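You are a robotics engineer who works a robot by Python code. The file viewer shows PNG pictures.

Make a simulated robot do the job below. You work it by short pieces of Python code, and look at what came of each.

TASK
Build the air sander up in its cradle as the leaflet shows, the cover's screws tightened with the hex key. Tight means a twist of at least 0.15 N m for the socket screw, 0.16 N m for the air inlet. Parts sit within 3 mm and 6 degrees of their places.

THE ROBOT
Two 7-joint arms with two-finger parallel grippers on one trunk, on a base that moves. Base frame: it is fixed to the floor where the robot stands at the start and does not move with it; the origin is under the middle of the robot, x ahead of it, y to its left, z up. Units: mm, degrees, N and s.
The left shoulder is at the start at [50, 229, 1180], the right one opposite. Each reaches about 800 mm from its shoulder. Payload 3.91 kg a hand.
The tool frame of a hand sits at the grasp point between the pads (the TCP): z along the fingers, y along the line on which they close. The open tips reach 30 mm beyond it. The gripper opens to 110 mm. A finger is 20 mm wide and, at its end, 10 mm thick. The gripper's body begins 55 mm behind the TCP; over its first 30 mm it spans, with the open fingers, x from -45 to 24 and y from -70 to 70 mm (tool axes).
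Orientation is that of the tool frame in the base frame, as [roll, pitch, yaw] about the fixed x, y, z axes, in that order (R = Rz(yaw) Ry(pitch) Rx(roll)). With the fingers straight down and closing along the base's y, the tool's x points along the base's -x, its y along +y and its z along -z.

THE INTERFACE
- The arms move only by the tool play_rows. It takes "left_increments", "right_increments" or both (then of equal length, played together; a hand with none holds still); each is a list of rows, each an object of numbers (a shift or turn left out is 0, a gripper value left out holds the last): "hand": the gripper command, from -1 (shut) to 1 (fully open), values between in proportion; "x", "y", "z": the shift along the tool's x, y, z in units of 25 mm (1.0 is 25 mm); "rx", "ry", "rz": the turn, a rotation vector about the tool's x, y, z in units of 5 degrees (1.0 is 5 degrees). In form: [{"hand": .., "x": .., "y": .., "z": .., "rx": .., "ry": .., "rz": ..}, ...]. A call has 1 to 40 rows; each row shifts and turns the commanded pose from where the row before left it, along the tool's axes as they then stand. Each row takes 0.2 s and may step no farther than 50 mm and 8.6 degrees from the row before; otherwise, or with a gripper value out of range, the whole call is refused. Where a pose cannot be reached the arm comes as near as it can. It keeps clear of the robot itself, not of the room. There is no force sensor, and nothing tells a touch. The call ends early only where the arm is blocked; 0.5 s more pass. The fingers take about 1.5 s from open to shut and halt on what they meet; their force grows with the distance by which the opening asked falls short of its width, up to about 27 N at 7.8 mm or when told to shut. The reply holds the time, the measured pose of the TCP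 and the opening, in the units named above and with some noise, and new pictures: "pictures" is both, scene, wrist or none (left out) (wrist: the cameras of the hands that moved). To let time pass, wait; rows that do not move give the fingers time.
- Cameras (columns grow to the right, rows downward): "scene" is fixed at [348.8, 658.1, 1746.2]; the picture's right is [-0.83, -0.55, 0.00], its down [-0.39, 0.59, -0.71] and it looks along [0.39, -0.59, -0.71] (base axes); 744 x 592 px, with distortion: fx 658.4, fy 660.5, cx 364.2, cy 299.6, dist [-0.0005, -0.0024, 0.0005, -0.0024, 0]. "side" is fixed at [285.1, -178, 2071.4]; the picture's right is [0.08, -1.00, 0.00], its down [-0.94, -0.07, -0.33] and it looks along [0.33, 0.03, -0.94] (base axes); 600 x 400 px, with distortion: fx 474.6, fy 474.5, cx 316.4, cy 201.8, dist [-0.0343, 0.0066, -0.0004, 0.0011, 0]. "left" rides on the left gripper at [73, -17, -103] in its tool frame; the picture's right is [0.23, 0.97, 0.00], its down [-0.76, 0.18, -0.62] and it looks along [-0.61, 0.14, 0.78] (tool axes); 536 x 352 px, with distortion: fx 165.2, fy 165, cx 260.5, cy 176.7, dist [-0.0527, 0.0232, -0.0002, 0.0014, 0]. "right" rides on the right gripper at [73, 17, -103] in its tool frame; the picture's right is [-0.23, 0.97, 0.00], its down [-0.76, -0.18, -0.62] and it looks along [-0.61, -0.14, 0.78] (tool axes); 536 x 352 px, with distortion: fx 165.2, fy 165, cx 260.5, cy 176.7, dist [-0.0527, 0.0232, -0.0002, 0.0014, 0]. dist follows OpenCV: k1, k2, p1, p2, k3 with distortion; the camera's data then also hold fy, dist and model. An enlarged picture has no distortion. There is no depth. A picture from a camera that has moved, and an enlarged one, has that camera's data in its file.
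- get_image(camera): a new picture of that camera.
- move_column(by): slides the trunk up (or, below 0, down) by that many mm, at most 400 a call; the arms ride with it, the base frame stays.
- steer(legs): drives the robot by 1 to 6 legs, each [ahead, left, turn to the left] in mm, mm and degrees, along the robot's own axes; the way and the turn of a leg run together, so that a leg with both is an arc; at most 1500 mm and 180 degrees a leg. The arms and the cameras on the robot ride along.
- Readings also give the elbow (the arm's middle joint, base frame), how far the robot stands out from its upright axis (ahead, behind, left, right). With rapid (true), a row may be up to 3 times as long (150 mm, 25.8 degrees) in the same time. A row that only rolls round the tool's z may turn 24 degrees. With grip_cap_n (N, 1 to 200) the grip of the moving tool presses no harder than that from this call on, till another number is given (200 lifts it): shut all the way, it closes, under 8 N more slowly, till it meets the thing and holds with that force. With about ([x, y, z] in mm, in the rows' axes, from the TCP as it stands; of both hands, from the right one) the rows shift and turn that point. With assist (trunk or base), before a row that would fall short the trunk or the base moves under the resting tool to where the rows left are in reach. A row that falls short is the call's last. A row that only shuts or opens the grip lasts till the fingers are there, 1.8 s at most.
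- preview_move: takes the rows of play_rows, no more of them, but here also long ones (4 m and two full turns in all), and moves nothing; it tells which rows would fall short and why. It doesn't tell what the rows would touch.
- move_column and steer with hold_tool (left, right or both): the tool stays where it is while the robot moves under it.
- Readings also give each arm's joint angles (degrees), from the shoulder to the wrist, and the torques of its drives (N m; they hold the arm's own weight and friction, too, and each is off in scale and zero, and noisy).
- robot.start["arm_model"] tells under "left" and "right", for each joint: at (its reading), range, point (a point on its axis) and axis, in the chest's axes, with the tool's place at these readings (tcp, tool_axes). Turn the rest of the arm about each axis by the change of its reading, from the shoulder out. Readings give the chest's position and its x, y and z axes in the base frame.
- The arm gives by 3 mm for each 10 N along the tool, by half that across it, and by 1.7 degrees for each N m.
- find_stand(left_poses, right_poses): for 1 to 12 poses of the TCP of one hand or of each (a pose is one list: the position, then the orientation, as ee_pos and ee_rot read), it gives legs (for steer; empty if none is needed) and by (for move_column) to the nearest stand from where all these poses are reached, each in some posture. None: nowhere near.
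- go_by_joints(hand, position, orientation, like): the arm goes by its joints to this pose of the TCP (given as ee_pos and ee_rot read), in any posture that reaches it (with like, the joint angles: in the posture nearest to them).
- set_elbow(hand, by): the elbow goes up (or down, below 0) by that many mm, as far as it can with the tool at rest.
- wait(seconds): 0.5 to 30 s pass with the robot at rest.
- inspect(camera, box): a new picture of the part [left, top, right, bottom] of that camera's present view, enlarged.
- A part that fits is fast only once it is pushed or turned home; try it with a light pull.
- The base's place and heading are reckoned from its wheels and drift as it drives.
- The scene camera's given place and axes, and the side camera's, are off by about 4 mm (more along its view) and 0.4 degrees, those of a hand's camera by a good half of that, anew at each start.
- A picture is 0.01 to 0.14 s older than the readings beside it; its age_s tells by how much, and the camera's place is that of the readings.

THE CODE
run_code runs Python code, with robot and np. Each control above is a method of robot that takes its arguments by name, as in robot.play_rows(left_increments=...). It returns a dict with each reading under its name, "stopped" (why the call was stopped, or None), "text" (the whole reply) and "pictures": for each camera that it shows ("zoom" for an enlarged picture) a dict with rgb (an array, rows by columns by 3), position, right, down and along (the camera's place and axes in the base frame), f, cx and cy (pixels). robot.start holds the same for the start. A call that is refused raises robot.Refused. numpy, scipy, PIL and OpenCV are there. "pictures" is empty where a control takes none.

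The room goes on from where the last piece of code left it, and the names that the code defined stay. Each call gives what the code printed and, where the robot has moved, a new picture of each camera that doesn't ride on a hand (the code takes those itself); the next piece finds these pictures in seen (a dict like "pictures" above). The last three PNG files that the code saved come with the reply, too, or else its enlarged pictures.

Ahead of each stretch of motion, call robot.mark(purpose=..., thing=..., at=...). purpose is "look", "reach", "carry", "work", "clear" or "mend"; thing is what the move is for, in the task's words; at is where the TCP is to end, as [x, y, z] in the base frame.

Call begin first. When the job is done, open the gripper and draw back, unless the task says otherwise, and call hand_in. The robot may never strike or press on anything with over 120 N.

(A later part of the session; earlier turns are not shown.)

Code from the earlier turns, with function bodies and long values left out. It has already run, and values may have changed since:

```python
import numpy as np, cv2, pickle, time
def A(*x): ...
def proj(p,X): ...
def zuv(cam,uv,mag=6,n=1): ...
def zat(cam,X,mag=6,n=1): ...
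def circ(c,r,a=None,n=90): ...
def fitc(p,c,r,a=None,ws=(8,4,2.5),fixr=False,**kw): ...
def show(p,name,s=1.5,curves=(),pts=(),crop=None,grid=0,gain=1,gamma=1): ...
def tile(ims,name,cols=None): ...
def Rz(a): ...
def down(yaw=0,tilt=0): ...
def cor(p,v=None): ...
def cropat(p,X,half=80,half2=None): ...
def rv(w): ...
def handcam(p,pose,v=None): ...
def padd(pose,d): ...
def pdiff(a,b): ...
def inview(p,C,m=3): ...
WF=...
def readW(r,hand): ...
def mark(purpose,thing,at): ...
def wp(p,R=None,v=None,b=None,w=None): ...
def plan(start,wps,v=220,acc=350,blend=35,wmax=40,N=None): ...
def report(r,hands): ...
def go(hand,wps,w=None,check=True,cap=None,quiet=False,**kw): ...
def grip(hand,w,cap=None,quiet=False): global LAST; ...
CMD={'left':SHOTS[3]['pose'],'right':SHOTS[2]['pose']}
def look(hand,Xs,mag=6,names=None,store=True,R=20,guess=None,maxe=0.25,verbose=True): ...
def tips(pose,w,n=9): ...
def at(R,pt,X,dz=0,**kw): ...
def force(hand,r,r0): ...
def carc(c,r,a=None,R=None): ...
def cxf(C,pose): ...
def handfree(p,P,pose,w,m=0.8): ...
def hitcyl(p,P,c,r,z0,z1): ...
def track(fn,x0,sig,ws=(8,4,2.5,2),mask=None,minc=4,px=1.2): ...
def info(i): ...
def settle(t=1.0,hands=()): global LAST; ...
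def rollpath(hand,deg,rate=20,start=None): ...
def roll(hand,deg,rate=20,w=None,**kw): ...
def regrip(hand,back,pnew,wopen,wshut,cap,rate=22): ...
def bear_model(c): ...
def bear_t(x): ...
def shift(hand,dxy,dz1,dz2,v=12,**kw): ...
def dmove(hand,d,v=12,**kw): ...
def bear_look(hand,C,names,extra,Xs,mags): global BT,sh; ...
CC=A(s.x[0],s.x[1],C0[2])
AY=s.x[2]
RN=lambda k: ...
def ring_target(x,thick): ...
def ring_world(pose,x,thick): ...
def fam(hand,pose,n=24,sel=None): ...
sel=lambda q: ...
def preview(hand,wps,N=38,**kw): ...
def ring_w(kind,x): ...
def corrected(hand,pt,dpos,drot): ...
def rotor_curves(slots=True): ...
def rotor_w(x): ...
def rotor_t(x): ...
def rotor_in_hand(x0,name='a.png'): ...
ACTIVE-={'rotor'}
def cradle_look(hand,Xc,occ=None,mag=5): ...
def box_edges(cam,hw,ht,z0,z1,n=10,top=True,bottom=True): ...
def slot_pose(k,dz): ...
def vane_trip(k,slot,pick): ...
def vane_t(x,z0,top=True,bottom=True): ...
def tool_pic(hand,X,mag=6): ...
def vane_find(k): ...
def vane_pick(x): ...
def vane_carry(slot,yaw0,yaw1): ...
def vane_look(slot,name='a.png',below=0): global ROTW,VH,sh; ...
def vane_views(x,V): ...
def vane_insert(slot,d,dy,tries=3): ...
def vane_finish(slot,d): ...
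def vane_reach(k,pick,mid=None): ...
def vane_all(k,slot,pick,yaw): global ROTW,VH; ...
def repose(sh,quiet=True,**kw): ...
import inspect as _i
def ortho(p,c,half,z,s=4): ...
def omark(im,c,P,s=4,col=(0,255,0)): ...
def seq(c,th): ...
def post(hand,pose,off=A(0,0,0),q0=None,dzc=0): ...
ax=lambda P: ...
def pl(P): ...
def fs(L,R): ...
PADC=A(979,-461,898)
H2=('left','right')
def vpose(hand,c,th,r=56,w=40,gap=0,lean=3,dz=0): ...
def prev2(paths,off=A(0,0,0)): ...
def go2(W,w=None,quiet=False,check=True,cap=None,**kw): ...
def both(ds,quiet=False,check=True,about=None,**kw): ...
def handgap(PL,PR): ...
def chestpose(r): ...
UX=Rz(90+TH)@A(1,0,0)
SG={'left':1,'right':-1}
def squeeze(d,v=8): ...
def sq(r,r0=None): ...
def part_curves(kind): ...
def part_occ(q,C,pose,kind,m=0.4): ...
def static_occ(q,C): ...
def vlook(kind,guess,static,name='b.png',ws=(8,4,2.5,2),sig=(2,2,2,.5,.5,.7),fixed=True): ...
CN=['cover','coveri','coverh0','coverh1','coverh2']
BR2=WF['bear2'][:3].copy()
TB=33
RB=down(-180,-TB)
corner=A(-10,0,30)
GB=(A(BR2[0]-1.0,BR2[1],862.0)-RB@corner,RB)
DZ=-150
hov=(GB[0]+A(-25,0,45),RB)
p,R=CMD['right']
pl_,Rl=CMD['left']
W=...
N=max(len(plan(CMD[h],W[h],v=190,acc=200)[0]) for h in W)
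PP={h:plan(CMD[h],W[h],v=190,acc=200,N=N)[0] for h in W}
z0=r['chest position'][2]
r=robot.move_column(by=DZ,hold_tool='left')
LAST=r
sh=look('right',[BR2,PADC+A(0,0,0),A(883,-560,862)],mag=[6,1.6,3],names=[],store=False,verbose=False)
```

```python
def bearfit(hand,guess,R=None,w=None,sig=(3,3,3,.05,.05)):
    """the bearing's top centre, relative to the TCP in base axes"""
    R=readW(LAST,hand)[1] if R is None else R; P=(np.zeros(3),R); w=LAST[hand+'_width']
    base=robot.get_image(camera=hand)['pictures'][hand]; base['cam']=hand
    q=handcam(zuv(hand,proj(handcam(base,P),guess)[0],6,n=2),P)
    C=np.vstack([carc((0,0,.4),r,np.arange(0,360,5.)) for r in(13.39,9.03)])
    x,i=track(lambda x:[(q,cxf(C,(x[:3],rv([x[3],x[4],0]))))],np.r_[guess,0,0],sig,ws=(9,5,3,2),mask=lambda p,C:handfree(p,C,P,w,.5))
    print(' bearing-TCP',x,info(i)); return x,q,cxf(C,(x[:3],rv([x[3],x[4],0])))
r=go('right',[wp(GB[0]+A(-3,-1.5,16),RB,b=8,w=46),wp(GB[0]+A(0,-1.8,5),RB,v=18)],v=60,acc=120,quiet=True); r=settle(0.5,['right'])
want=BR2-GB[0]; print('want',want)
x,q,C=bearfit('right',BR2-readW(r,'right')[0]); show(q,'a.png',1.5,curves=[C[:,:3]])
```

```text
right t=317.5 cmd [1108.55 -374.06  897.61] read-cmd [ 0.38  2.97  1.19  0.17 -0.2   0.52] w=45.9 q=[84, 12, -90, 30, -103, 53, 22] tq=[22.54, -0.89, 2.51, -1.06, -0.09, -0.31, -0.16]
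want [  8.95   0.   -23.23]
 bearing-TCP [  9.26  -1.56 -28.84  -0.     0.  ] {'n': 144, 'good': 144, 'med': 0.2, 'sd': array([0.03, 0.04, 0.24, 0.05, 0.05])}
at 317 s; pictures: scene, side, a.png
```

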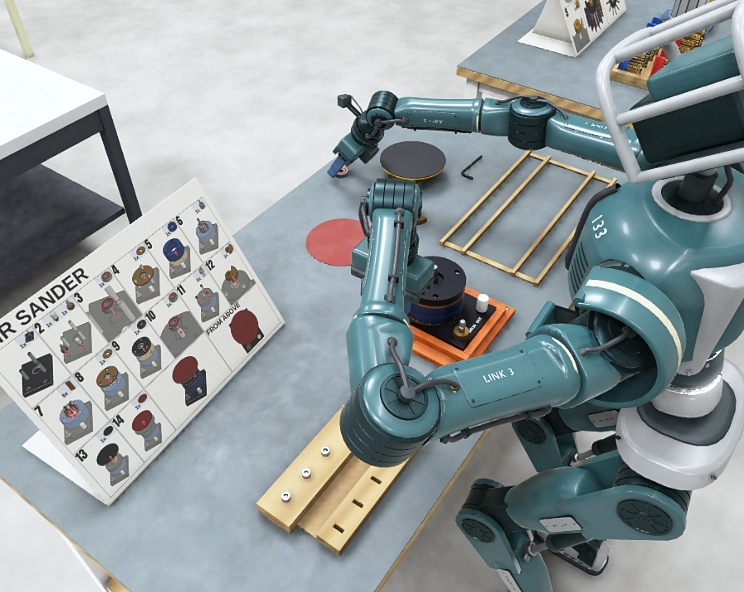

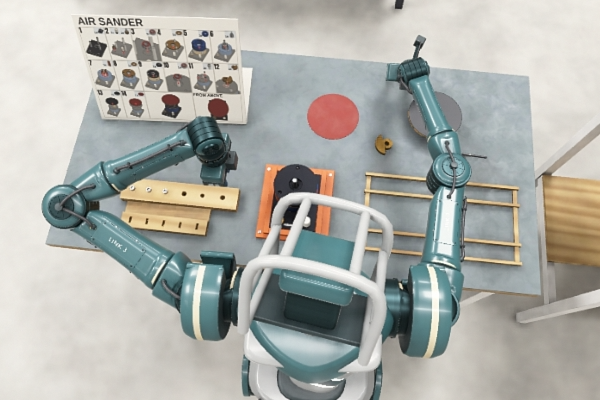

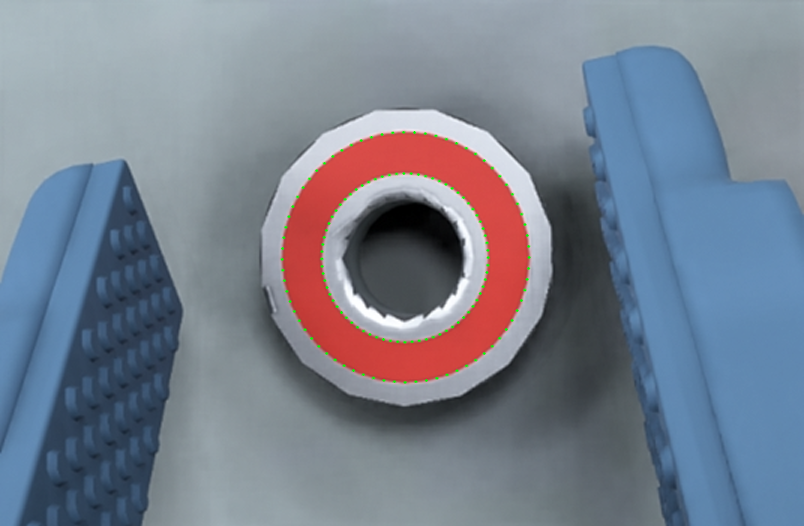

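```python
r=dmove('right',(0.3,-1.3,-5.6),v=14,quiet=True); r=grip('right',0,cap=200)
x,q,C=bearfit('right',want,sig=(2,2,2,4,4)); a=show(q,None,1.3,curves=[C[:,:3]])
BT=(readW(r,'right')[1].T@x[:3]); print('in tool',BT)
# cover as it lies now
pc=cor(zat('scene',CC+A(0,0,65),6,n=3)); ps=cor(zat('side',CC+A(0,0,65),6,n=3))
shl=look('left',[CC+A(0,0,68)],mag=3.5,names=[],store=False,verbose=False)
PCV=part_curves('cover'); G0=(A(CC[0],CC[1],956.4),Rz(AY)); shaft=lambda q,C:hitcyl(q,C,CC,7.2,940,983)
xx,i=track(lambda x:[(q,cxf(PCV,padd(G0,x))) for q in (pc,ps)],np.zeros(6),[1,1,.6,.3,.3,.6],ws=(4,3,2),mask=lambda q,C:~shaft(q,C),minc=2.5); print(xx,info(i))
COV=padd(G0,xx); COVC=cxf(PCV,COV)
tile([a,show(shl['q'][0],None,1.3,gamma=.6,curves=[COVC[::3,:3]])],'a.png')
tile([show(q,None,1.2,curves=[COVC[::3,:3]],gamma=.6) for q in (pc,ps)],'b.png')
```

```text
right t=319.1 cmd [1108.85 -375.36  892.01] read-cmd [-0.31  2.07  0.59  0.25 -0.3   0.47] w=29.1 q=[84, 12, -90, 30, -104, 52, 22] tq=[21.81, -1.17, 2.87, -1.31, -0.05, -0.31, -0.12]
 bearing-TCP [  9.89   0.15 -22.94   0.52  -0.13] {'n': 144, 'good': 144, 'med': 0.21, 'sd': array([0.03, 0.04, 0.34, 1.61, 1.61])}
in tool [-4.32  0.03 24.6 ]
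[-0.43 -0.05 -0.21  0.13  0.26 -0.3 ] {'n': 490, 'good': 458, 'med': 0.29, 'sd': array([0.05, 0.05, 0.07, 0.07, 0.09, 0.08])}
at 319 s; pictures: scene, side, a.png, b.png
```

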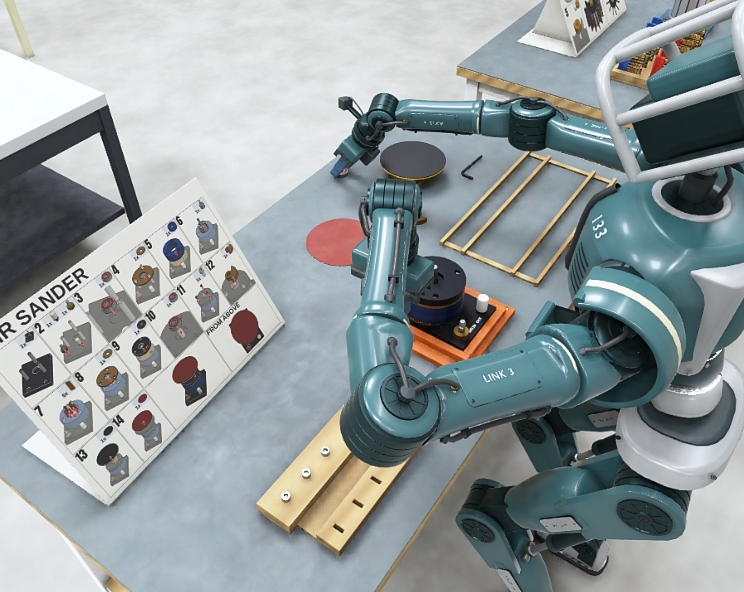

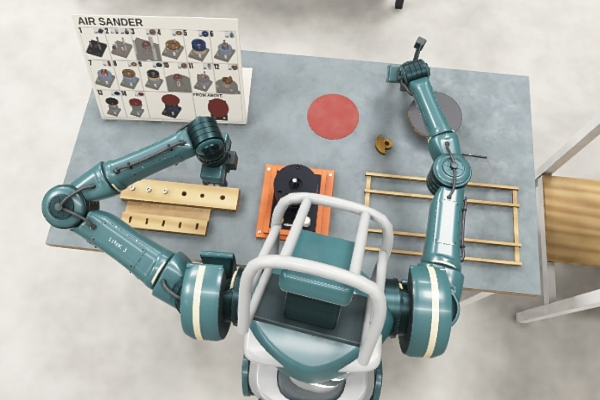

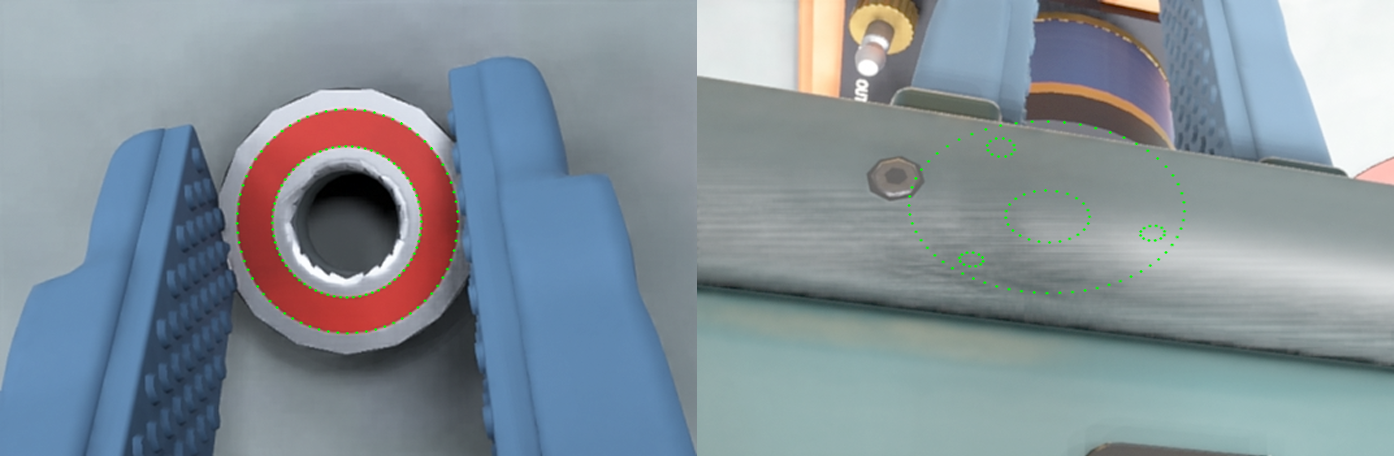

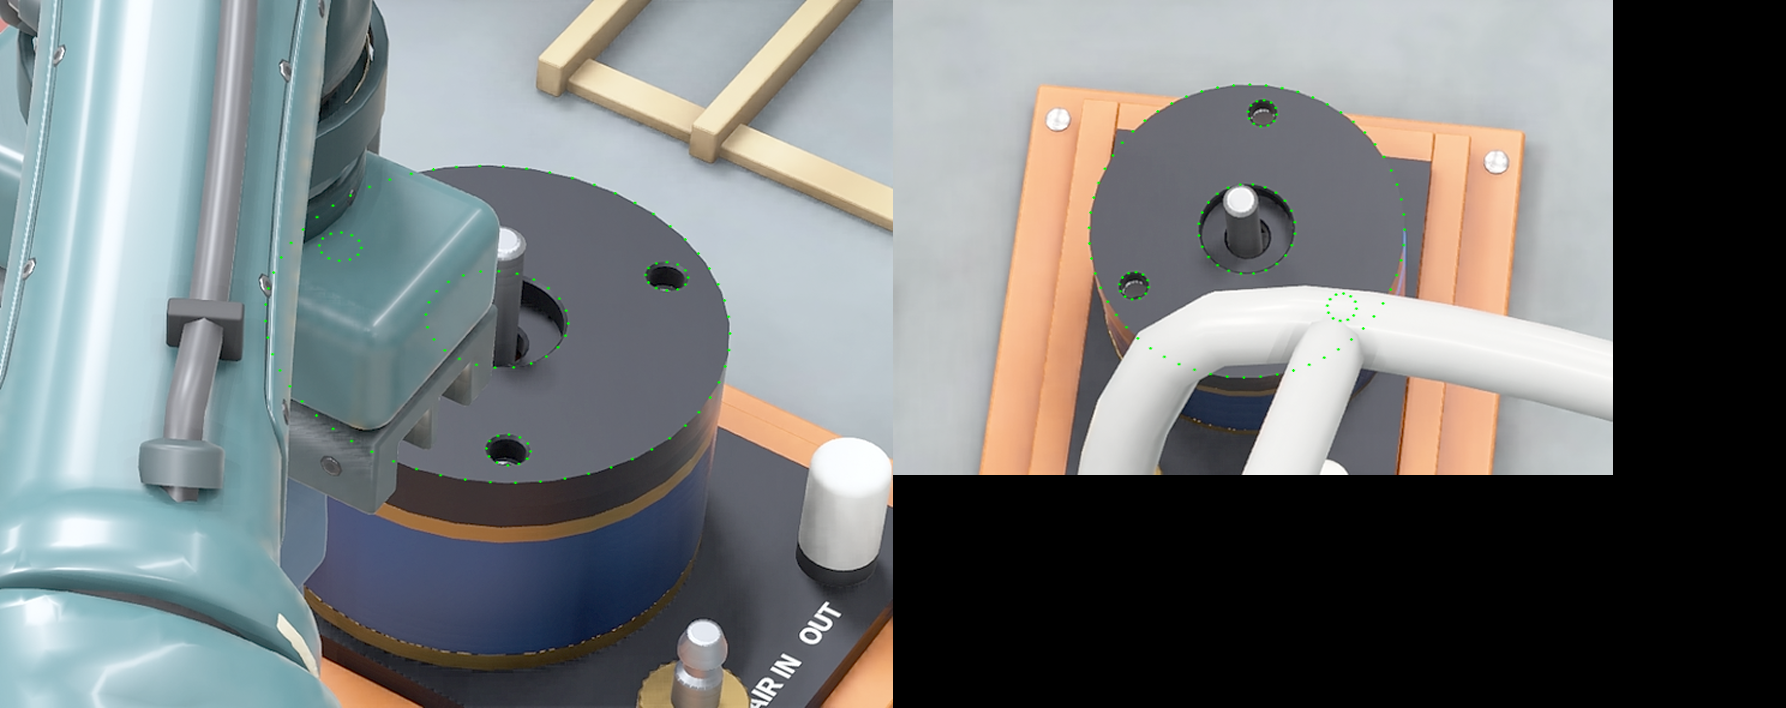

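```python
ACTIVE.discard('bear2')
RP=down(-180+35,-TB); SHT=A(CC[0]-0.1,CC[1]+.2,982.3)
PBt=SHT+A(0,0,14)-RP@BT
mark('carry','second bearing',PBt-A(0,0,32))
p,R=CMD['right']
W=[wp(p+A(-4,0,25),R,v=60,b=12),wp(p+A(-70,15,130),R,b=70),wp(PBt+A(20,-20,45),RP,b=25),wp(PBt+A(0,0,14),RP,v=50,b=4),wp(PBt,RP,v=18)]
PP=plan(CMD['right'],W,v=170,acc=200)[0]; print(min(handgap(CMD['left'],b) for b in PP))
r=go('right',W,v=170,acc=200,quiet=True); r=settle(0.6,['right'])
def covlook(hand,Xs,mag,occ=None,ws=(5,3,2)):
    sh=look(hand,Xs,mag=mag,names=[],store=False,verbose=False); p0=sh['pose']; w=LAST[hand+'_width']; Cs=[]
    for p in sh['ps']:
        q=handcam(p,p0); k=inview(q,COVC[:,:3])&handfree(q,COVC,p0,w,1.5)&~hitcyl(q,COVC,CC,7.2,940,983)
        if occ is not None: k&=~occ(q,COVC)
        Cs.append(COVC[k])
    x,i=track(lambda x:[(handcam(p,padd(p0,x)),c) for p,c in zip(sh['ps'],Cs) if len(c)],np.zeros(6),[1,1,1,.1,.1,.1],ws,minc=2.5)
    sh['pose']=padd(p0,x); sh['q']=[handcam(p,sh['pose']) for p in sh['ps']]; sh['C']=Cs; sh['info']=i
    return sh
Xb=readW(r,'right')[0]+readW(r,'right')[1]@BT
sh=covlook('right',[Xb,A(CC[0],CC[1],956)],[6,2.4],occ=lambda q,C:hitcyl(q,C,Xb,17.5,Xb[2]-10,Xb[2])); print(info(sh['info']),pdiff(sh['pose'],CMD['right']))
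x,q,C=bearfit('right',sh['pose'][1]@BT,R=sh['pose'][1],sig=(1,1,1,3,3)); Xb=sh['pose'][0]+x[:3]; print('bearing top - shaft top',Xb-SHT)
tile([show(sh['q'][0],None,1.6,curves=[circ(SHT,3.9,n=24)],gamma=.8),show(sh['q'][1],None,1.6,curves=[sh['C'][1][:,:3]],gamma=.7)],'a.png')
```

```text
80.03842469228395
 right t=325.4 cmd [ 711.1   -99.87 1019.29] read-cmd [-4.43 -0.88 -0.39  0.31 -0.15  0.22] w=29.0 q=[104, 13, -88, 123, -108, 79, 79] tq=[13.19, -0.25, 4.62, -2.47, -0.54, 0.17, -0.07]
{'n': 143, 'good': 136, 'med': 0.22, 'sd': array([0.16, 0.17, 0.3 , 0.1 , 0.1 , 0.09])} [-4.97 -0.67 -0.8   0.31 -0.14  0.22]
 bearing-TCP [  8.02   5.77 -22.82  -0.49  -0.42] {'n': 144, 'good': 144, 'med': 0.17, 'sd': array([0.03, 0.04, 0.32, 1.33, 1.36])}
bearing top - shaft top [-4.97 -0.48 13.37]
at 325 s; pictures: scene, side, a.png
```

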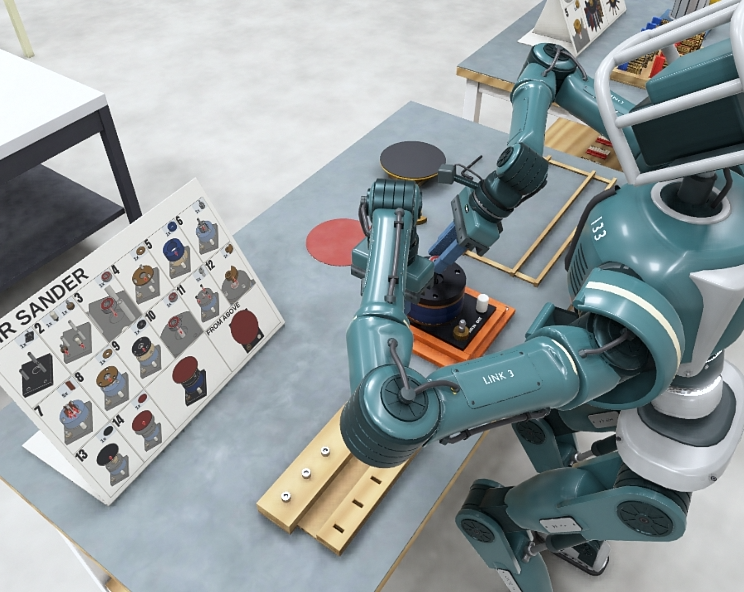

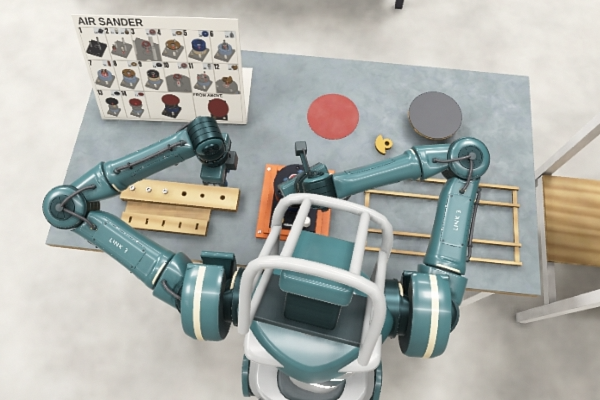

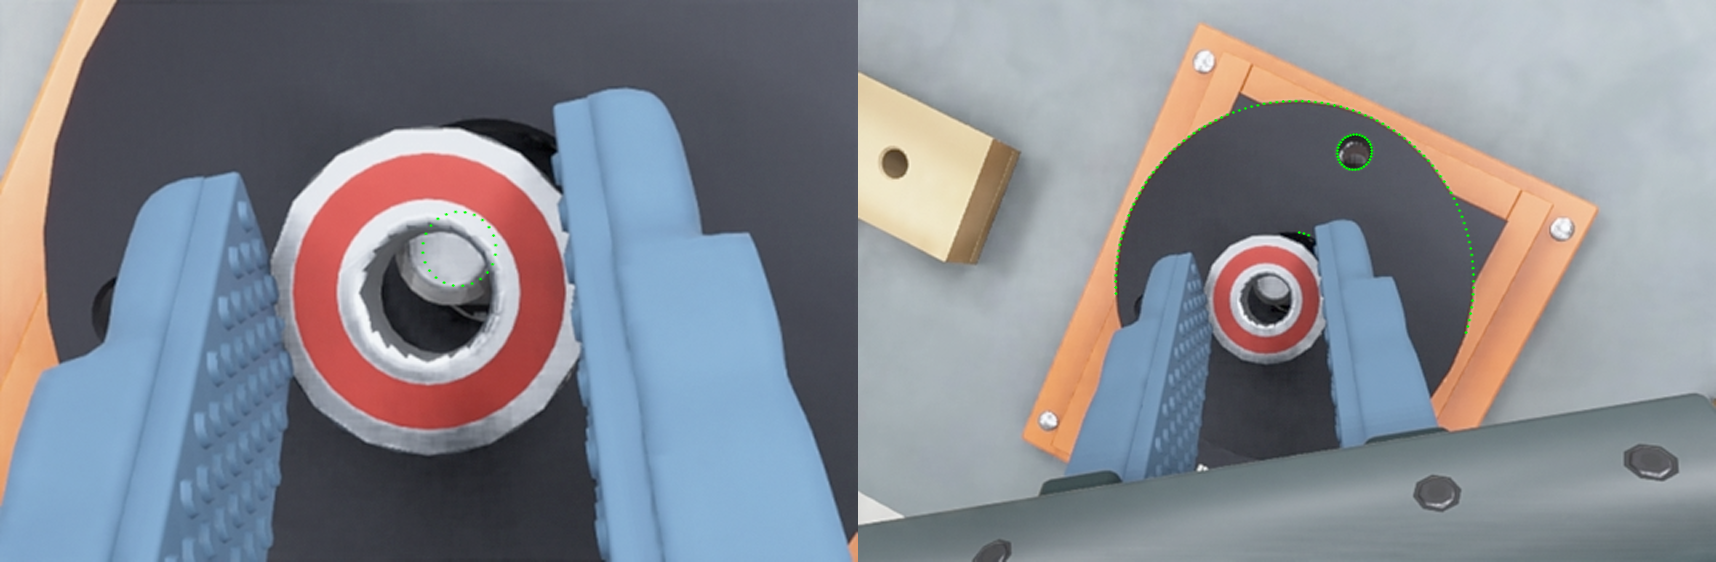

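```python
def bcheck(name='a.png',shaft=True):
    global sh,SHT
    P=readW(LAST,'right'); Xb=P[0]+P[1]@BT
    sh=covlook('right',[Xb,A(CC[0],CC[1],956)],[6,2.4],occ=lambda q,C:hitcyl(q,C,Xb,17.5,Xb[2]-10,Xb[2]))
    x,q,C=bearfit('right',sh['pose'][1]@BT,R=sh['pose'][1],sig=(1,1,1,3,3)); Xb=sh['pose'][0]+x[:3]
    if shaft:
        c,rr,e,E=fitc(sh['q'][0],SHT,3.9,ws=(6,3,2),minc=2); print('shaft top -CC',c[:2]-CC[:2],round(rr,2),round(e,2),len(E))
    else: c=SHT
    print('bearing top - shaft top',Xb-c,'bearing - pocket',Xb-COV[0],'seen-cmd',pdiff(sh['pose'],CMD['right']))
    tile([show(sh['q'][0],None,1.6,curves=[circ(c,3.9,n=24)],gamma=.8),show(sh['q'][1],None,1.6,curves=[sh['C'][1][:,:3]],gamma=.7)],name)
    return Xb,c
r=dmove('right',(4.6,0.7,-1),v=9,quiet=True); r=settle(0.5); Xb,c=bcheck()
```

```text
bearing-TCP [  8.03   5.77 -22.83  -0.48  -0.36] {'n': 144, 'good': 144, 'med': 0.16, 'sd': array([0.03, 0.04, 0.32, 1.33, 1.36])}
shaft top -CC [-0.5   0.42] 4.31 0.14 55
bearing top - shaft top [ 0.79  1.28 12.23] bearing - pocket [ 0.72  1.75 38.35] seen-cmd [-4.21  0.61 -0.93  0.3  -0.15  0.21]
at 327 s; pictures: scene, side, a.png
```

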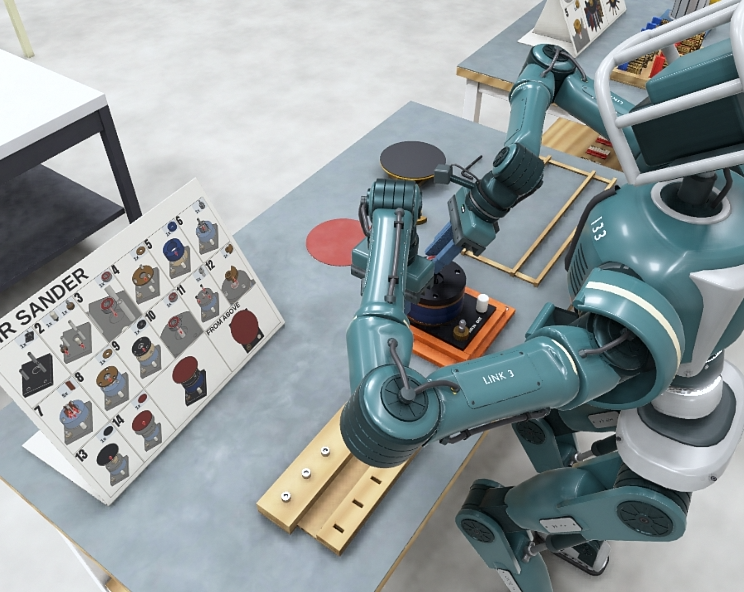

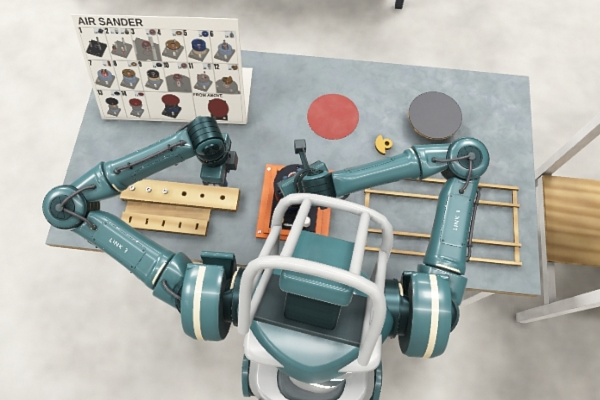

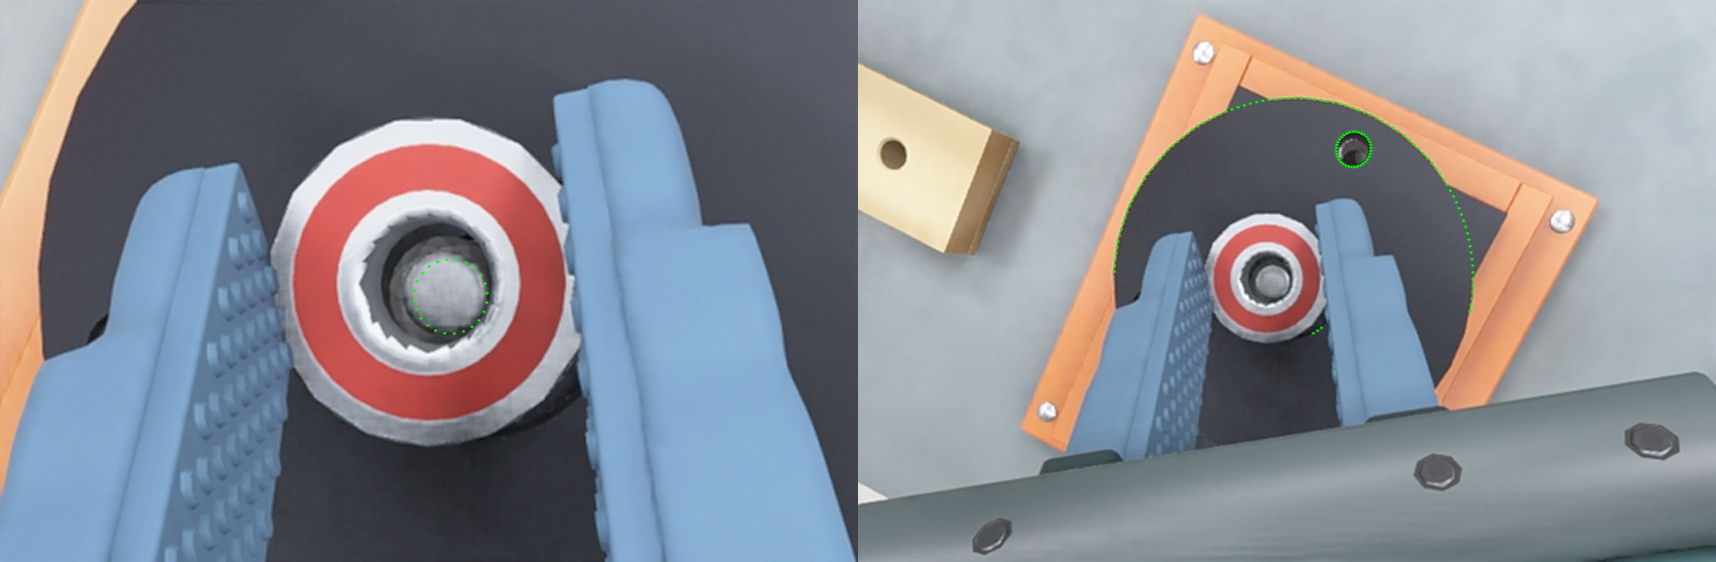

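```python
SHT=c.copy(); r0=LAST
r=shift('right',(-0.7,-1.3),1.8,12,v=7,quiet=True); r=settle(0.5); print(force('right',r,r0)); Xb,c=bcheck()
```

```text
[ 0.71  1.51 -1.21]
 bearing-TCP [  7.98   5.68 -22.87  -0.66  -0.35] {'n': 144, 'good': 144, 'med': 0.16, 'sd': array([0.03, 0.04, 0.32, 1.34, 1.37])}
shaft top -CC [ 0.83 -0.53] 4.51 0.08 86
bearing top - shaft top [-0.12 -0.37 -0.1 ] bearing - pocket [ 1.15 -0.85 26.02] seen-cmd [-3.04 -0.6  -1.21  0.02 -0.07  0.37]
at 330 s; pictures: scene, side, a.png
```

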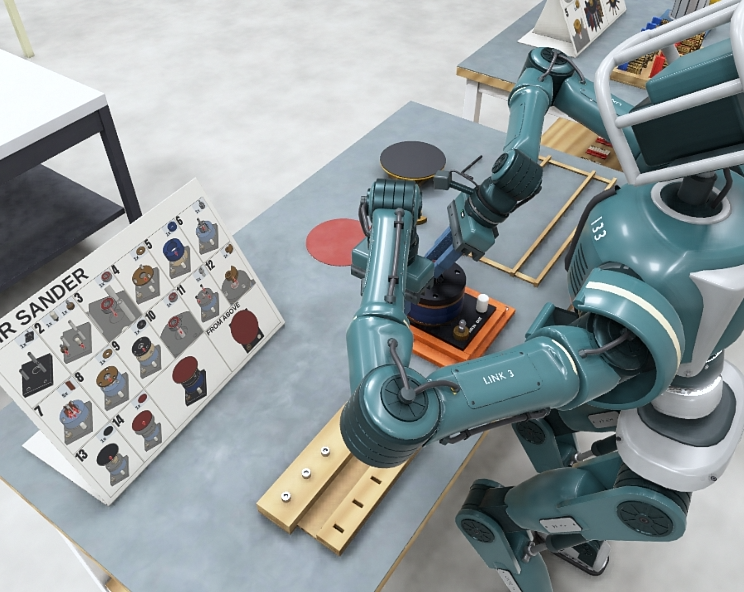

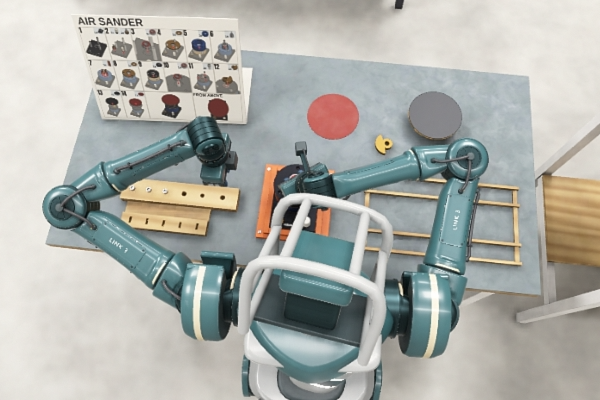

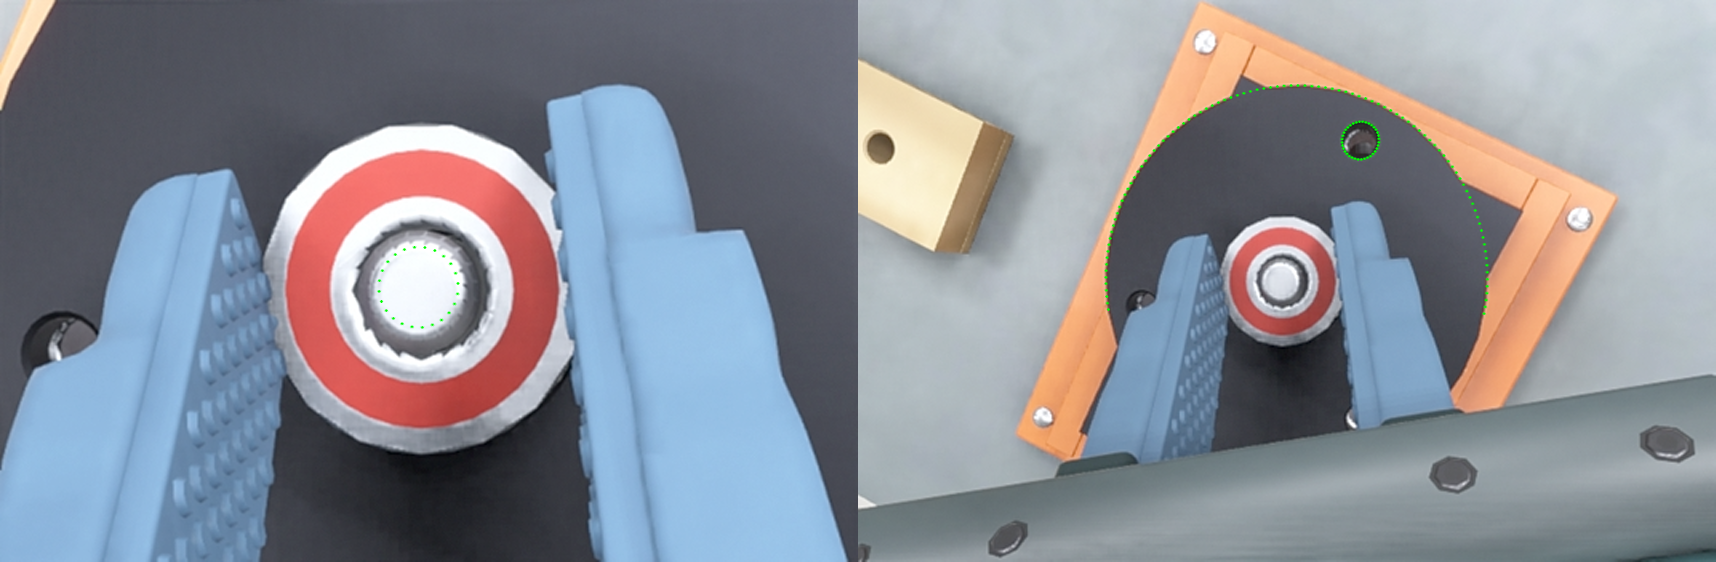

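```python
r0=LAST
r=shift('right',(-0.9,0.5),6,14.3,v=12,quiet=True); r=settle(0.5); print(force('right',r,r0)); Xb,c=bcheck(shaft=False)
```

```text
[ 2.26 -1.5   0.42]
 bearing-TCP [  8.02   5.6  -22.86  -0.79  -0.39] {'n': 144, 'good': 144, 'med': 0.18, 'sd': array([0.03, 0.04, 0.32, 1.34, 1.37])}
bearing top - shaft top [ -0.76  -0.39 -13.59] bearing - pocket [-0.82  0.09 12.52] seen-cmd [-4.15 -0.09 -0.41 -0.09 -0.13  0.25]
at 332 s; pictures: scene, side, a.png
```

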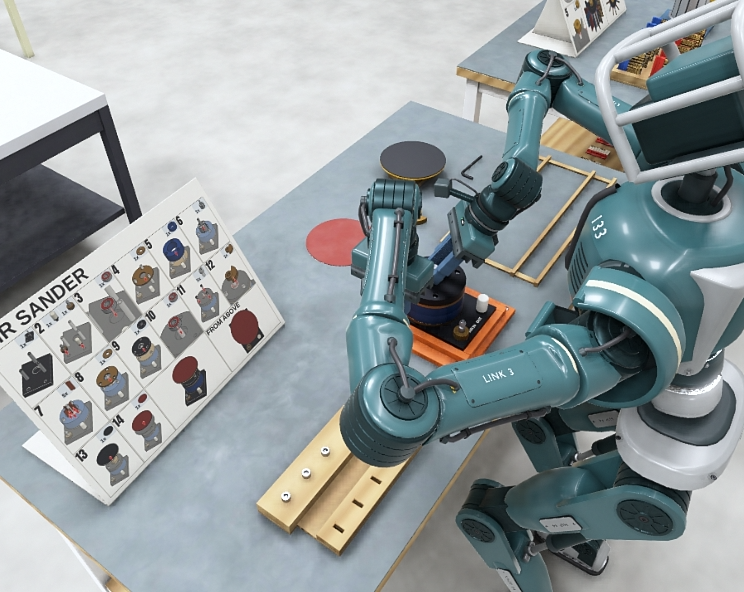

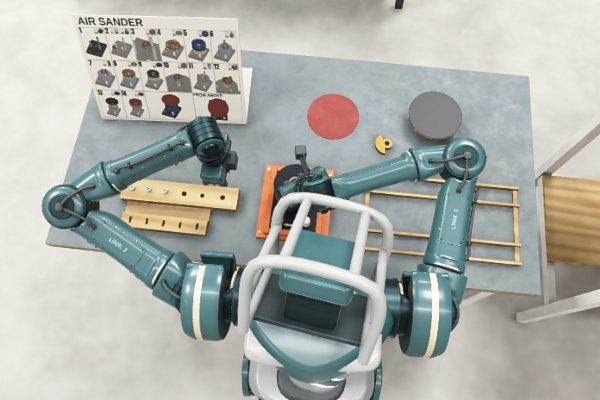

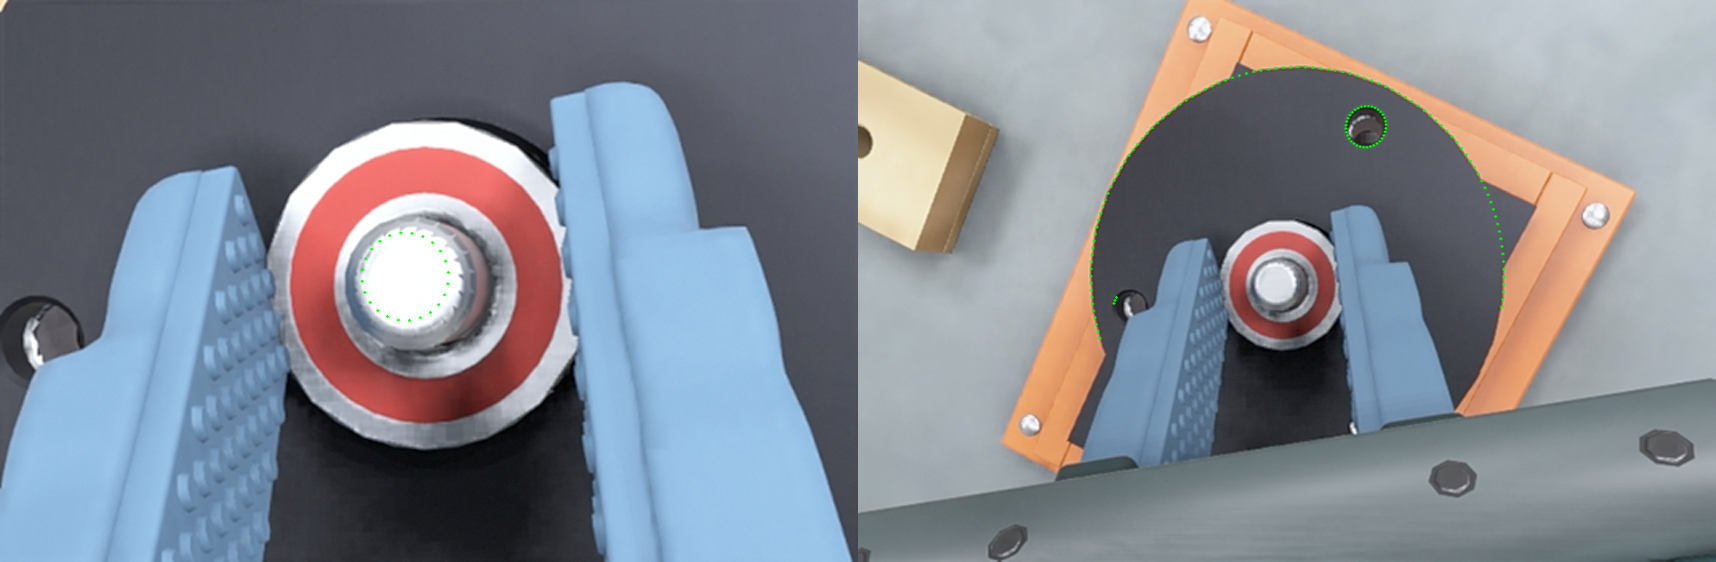

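```python
r0=LAST
r=shift('right',(0.4,0),1.2,4.5,v=6,quiet=True); r=settle(0.5); print(force('right',r,r0)); Xb,c=bcheck(shaft=False)
```

```text
[-0.93  0.77  1.87]
 bearing-TCP [  7.99   5.67 -22.82  -0.51  -0.38] {'n': 144, 'good': 143, 'med': 0.17, 'sd': array([0.03, 0.04, 0.32, 1.35, 1.38])}
bearing top - shaft top [ -0.71  -0.75 -17.82] bearing - pocket [-0.77 -0.27  8.29] seen-cmd [-4.47 -0.52 -0.19  0.03 -0.07  0.34]
at 334 s; pictures: scene, side, a.png
```

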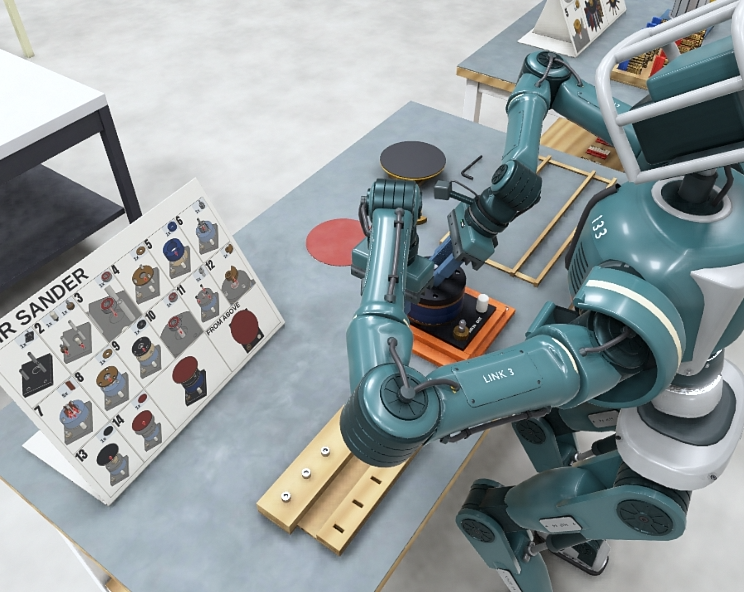

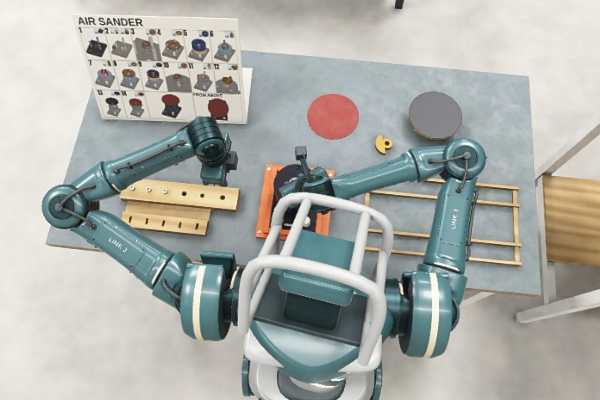

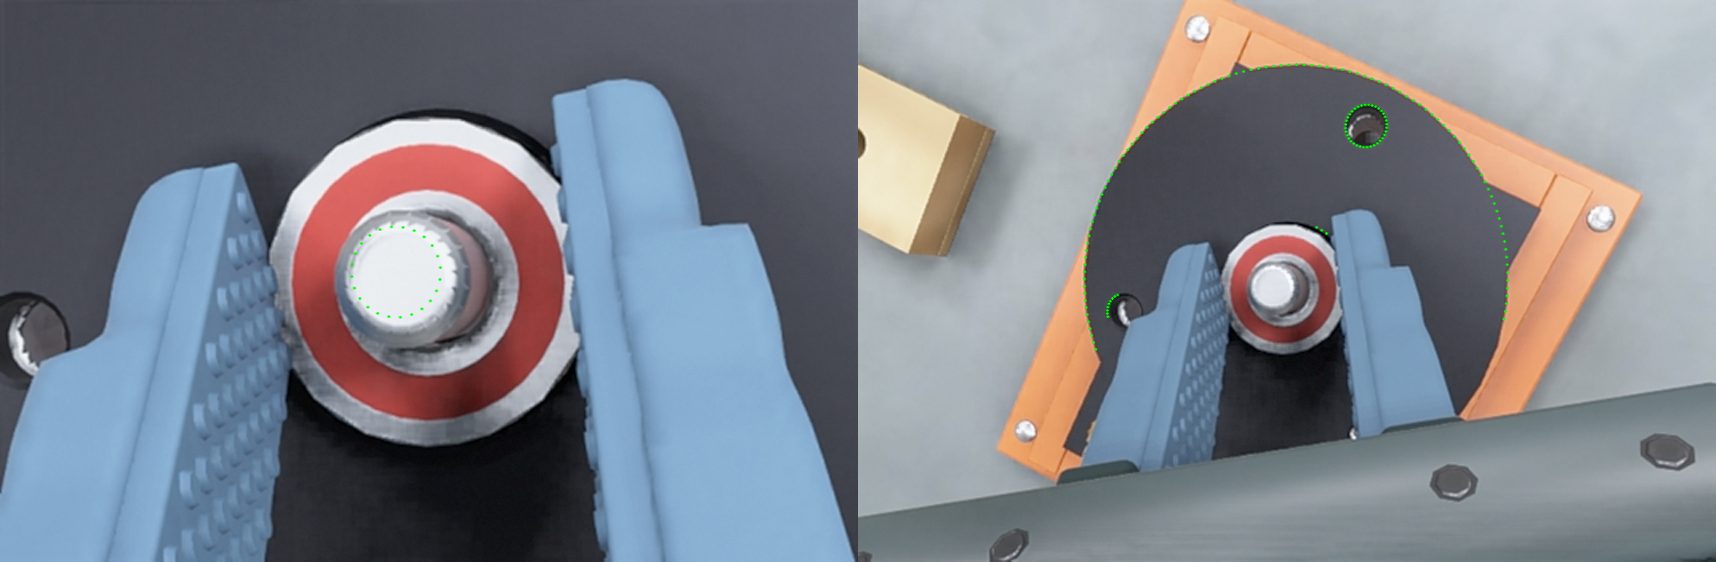

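```python
mark('clear','second bearing',CMD['right'][0]+A(0,0,60))
r=grip('right',42,quiet=True)
Xb=A(COV[0][0],COV[0][1],958.3)
sh=covlook('right',[Xb,A(CC[0],CC[1],956)],[6,2.4],occ=lambda q,C:hitcyl(q,C,Xb,17.5,Xb[2]-10,Xb[2]+4))
x,q,C=bearfit('right',Xb-sh['pose'][0],R=sh['pose'][1],sig=(2,2,5,1,1)); print('bearing - pocket',sh['pose'][0]+x[:3]-COV[0])
pc=cor(zat('scene',Xb,6)); ps=cor(zat('side',Xb,6))
tile([show(q,None,1.3,curves=[C[:,:3]]),show(pc,None,2.5,crop=cropat(pc,Xb,120,90),gamma=.7),show(ps,None,3,crop=cropat(ps,Xb,80,75),gamma=.7)],'a.png')
```

```text
bearing-TCP [  9.09   6.7  -28.84   0.15   0.08] {'n': 137, 'good': 132, 'med': 0.18, 'sd': array([0.03, 0.04, 0.29, 0.87, 0.88])}
bearing - pocket [-0.58 -0.1   2.11]
at 334 s; pictures: scene, side
```

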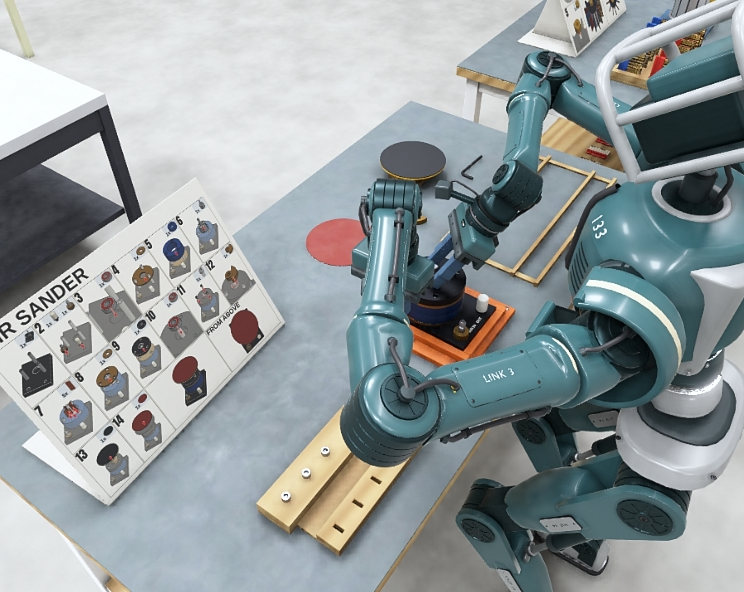

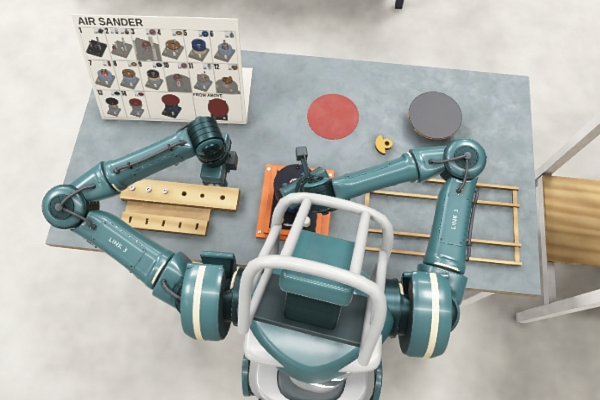

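```python
BEAR2=A(CC[0]-0.6,CC[1],958.3)
r=robot.move_column(by=150); LAST=r; print(r['stopped'],r['chest position'])
for h in H2: CMD[h]=(CMD[h][0]+A(0,0,150),CMD[h][1])
report(r,H2)
SCR=[WF['scr%d'%k][:3].copy() for k in range(3)]
HOLES={k:COV[0]+COV[1]@(Rz(a)@A(45,0,0)) for k,a in (('pF',0),('pL',125),('pR',-125))}
print({k:(HOLES[k],HOLES[k]-WF[k][:3]) for k in HOLES})
for k in HOLES:
    print(k,[post('left',(A(*HOLES[k][:2],1000),down(y)),q0=np.array([90,35,-105,120,85,-75,0])) for y in (0,)])
for k in range(3): print(post('left',(A(*SCR[k][:2],915),down(0)),q0=np.array([95,75,-115,110,85,-70,0])))
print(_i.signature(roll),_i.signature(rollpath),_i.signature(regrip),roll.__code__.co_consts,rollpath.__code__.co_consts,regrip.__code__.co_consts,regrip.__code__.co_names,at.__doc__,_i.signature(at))
pc=cor(zat('scene',SCR[1],6,n=3)); show(pc,'a.png',1.5,curves=[circ(s,6.25,n=20) for s in SCR])
show(zuv('scene',(208,283),6),'b.png',1.5)
```

```text
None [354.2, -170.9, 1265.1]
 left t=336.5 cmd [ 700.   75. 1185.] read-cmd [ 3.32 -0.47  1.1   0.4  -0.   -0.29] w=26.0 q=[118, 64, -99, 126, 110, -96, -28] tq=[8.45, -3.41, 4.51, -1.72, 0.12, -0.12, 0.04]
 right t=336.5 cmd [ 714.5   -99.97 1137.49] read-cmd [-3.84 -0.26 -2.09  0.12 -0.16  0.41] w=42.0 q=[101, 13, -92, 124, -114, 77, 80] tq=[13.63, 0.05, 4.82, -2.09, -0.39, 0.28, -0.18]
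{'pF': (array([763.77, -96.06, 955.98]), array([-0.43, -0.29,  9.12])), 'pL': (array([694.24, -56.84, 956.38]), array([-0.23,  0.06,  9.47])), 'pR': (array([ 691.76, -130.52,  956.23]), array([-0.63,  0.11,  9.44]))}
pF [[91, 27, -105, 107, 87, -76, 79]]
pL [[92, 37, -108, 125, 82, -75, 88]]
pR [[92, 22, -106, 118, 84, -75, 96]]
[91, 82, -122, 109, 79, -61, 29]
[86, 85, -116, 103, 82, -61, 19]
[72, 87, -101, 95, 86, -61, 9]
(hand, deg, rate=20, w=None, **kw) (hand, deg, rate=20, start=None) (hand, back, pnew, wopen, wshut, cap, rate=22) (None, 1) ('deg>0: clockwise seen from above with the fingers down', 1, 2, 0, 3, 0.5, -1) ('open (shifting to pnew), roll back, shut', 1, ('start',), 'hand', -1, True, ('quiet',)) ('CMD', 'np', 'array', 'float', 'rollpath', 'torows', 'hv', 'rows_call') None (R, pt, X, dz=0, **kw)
at 337 s; pictures: scene, side, a.png, b.png
```

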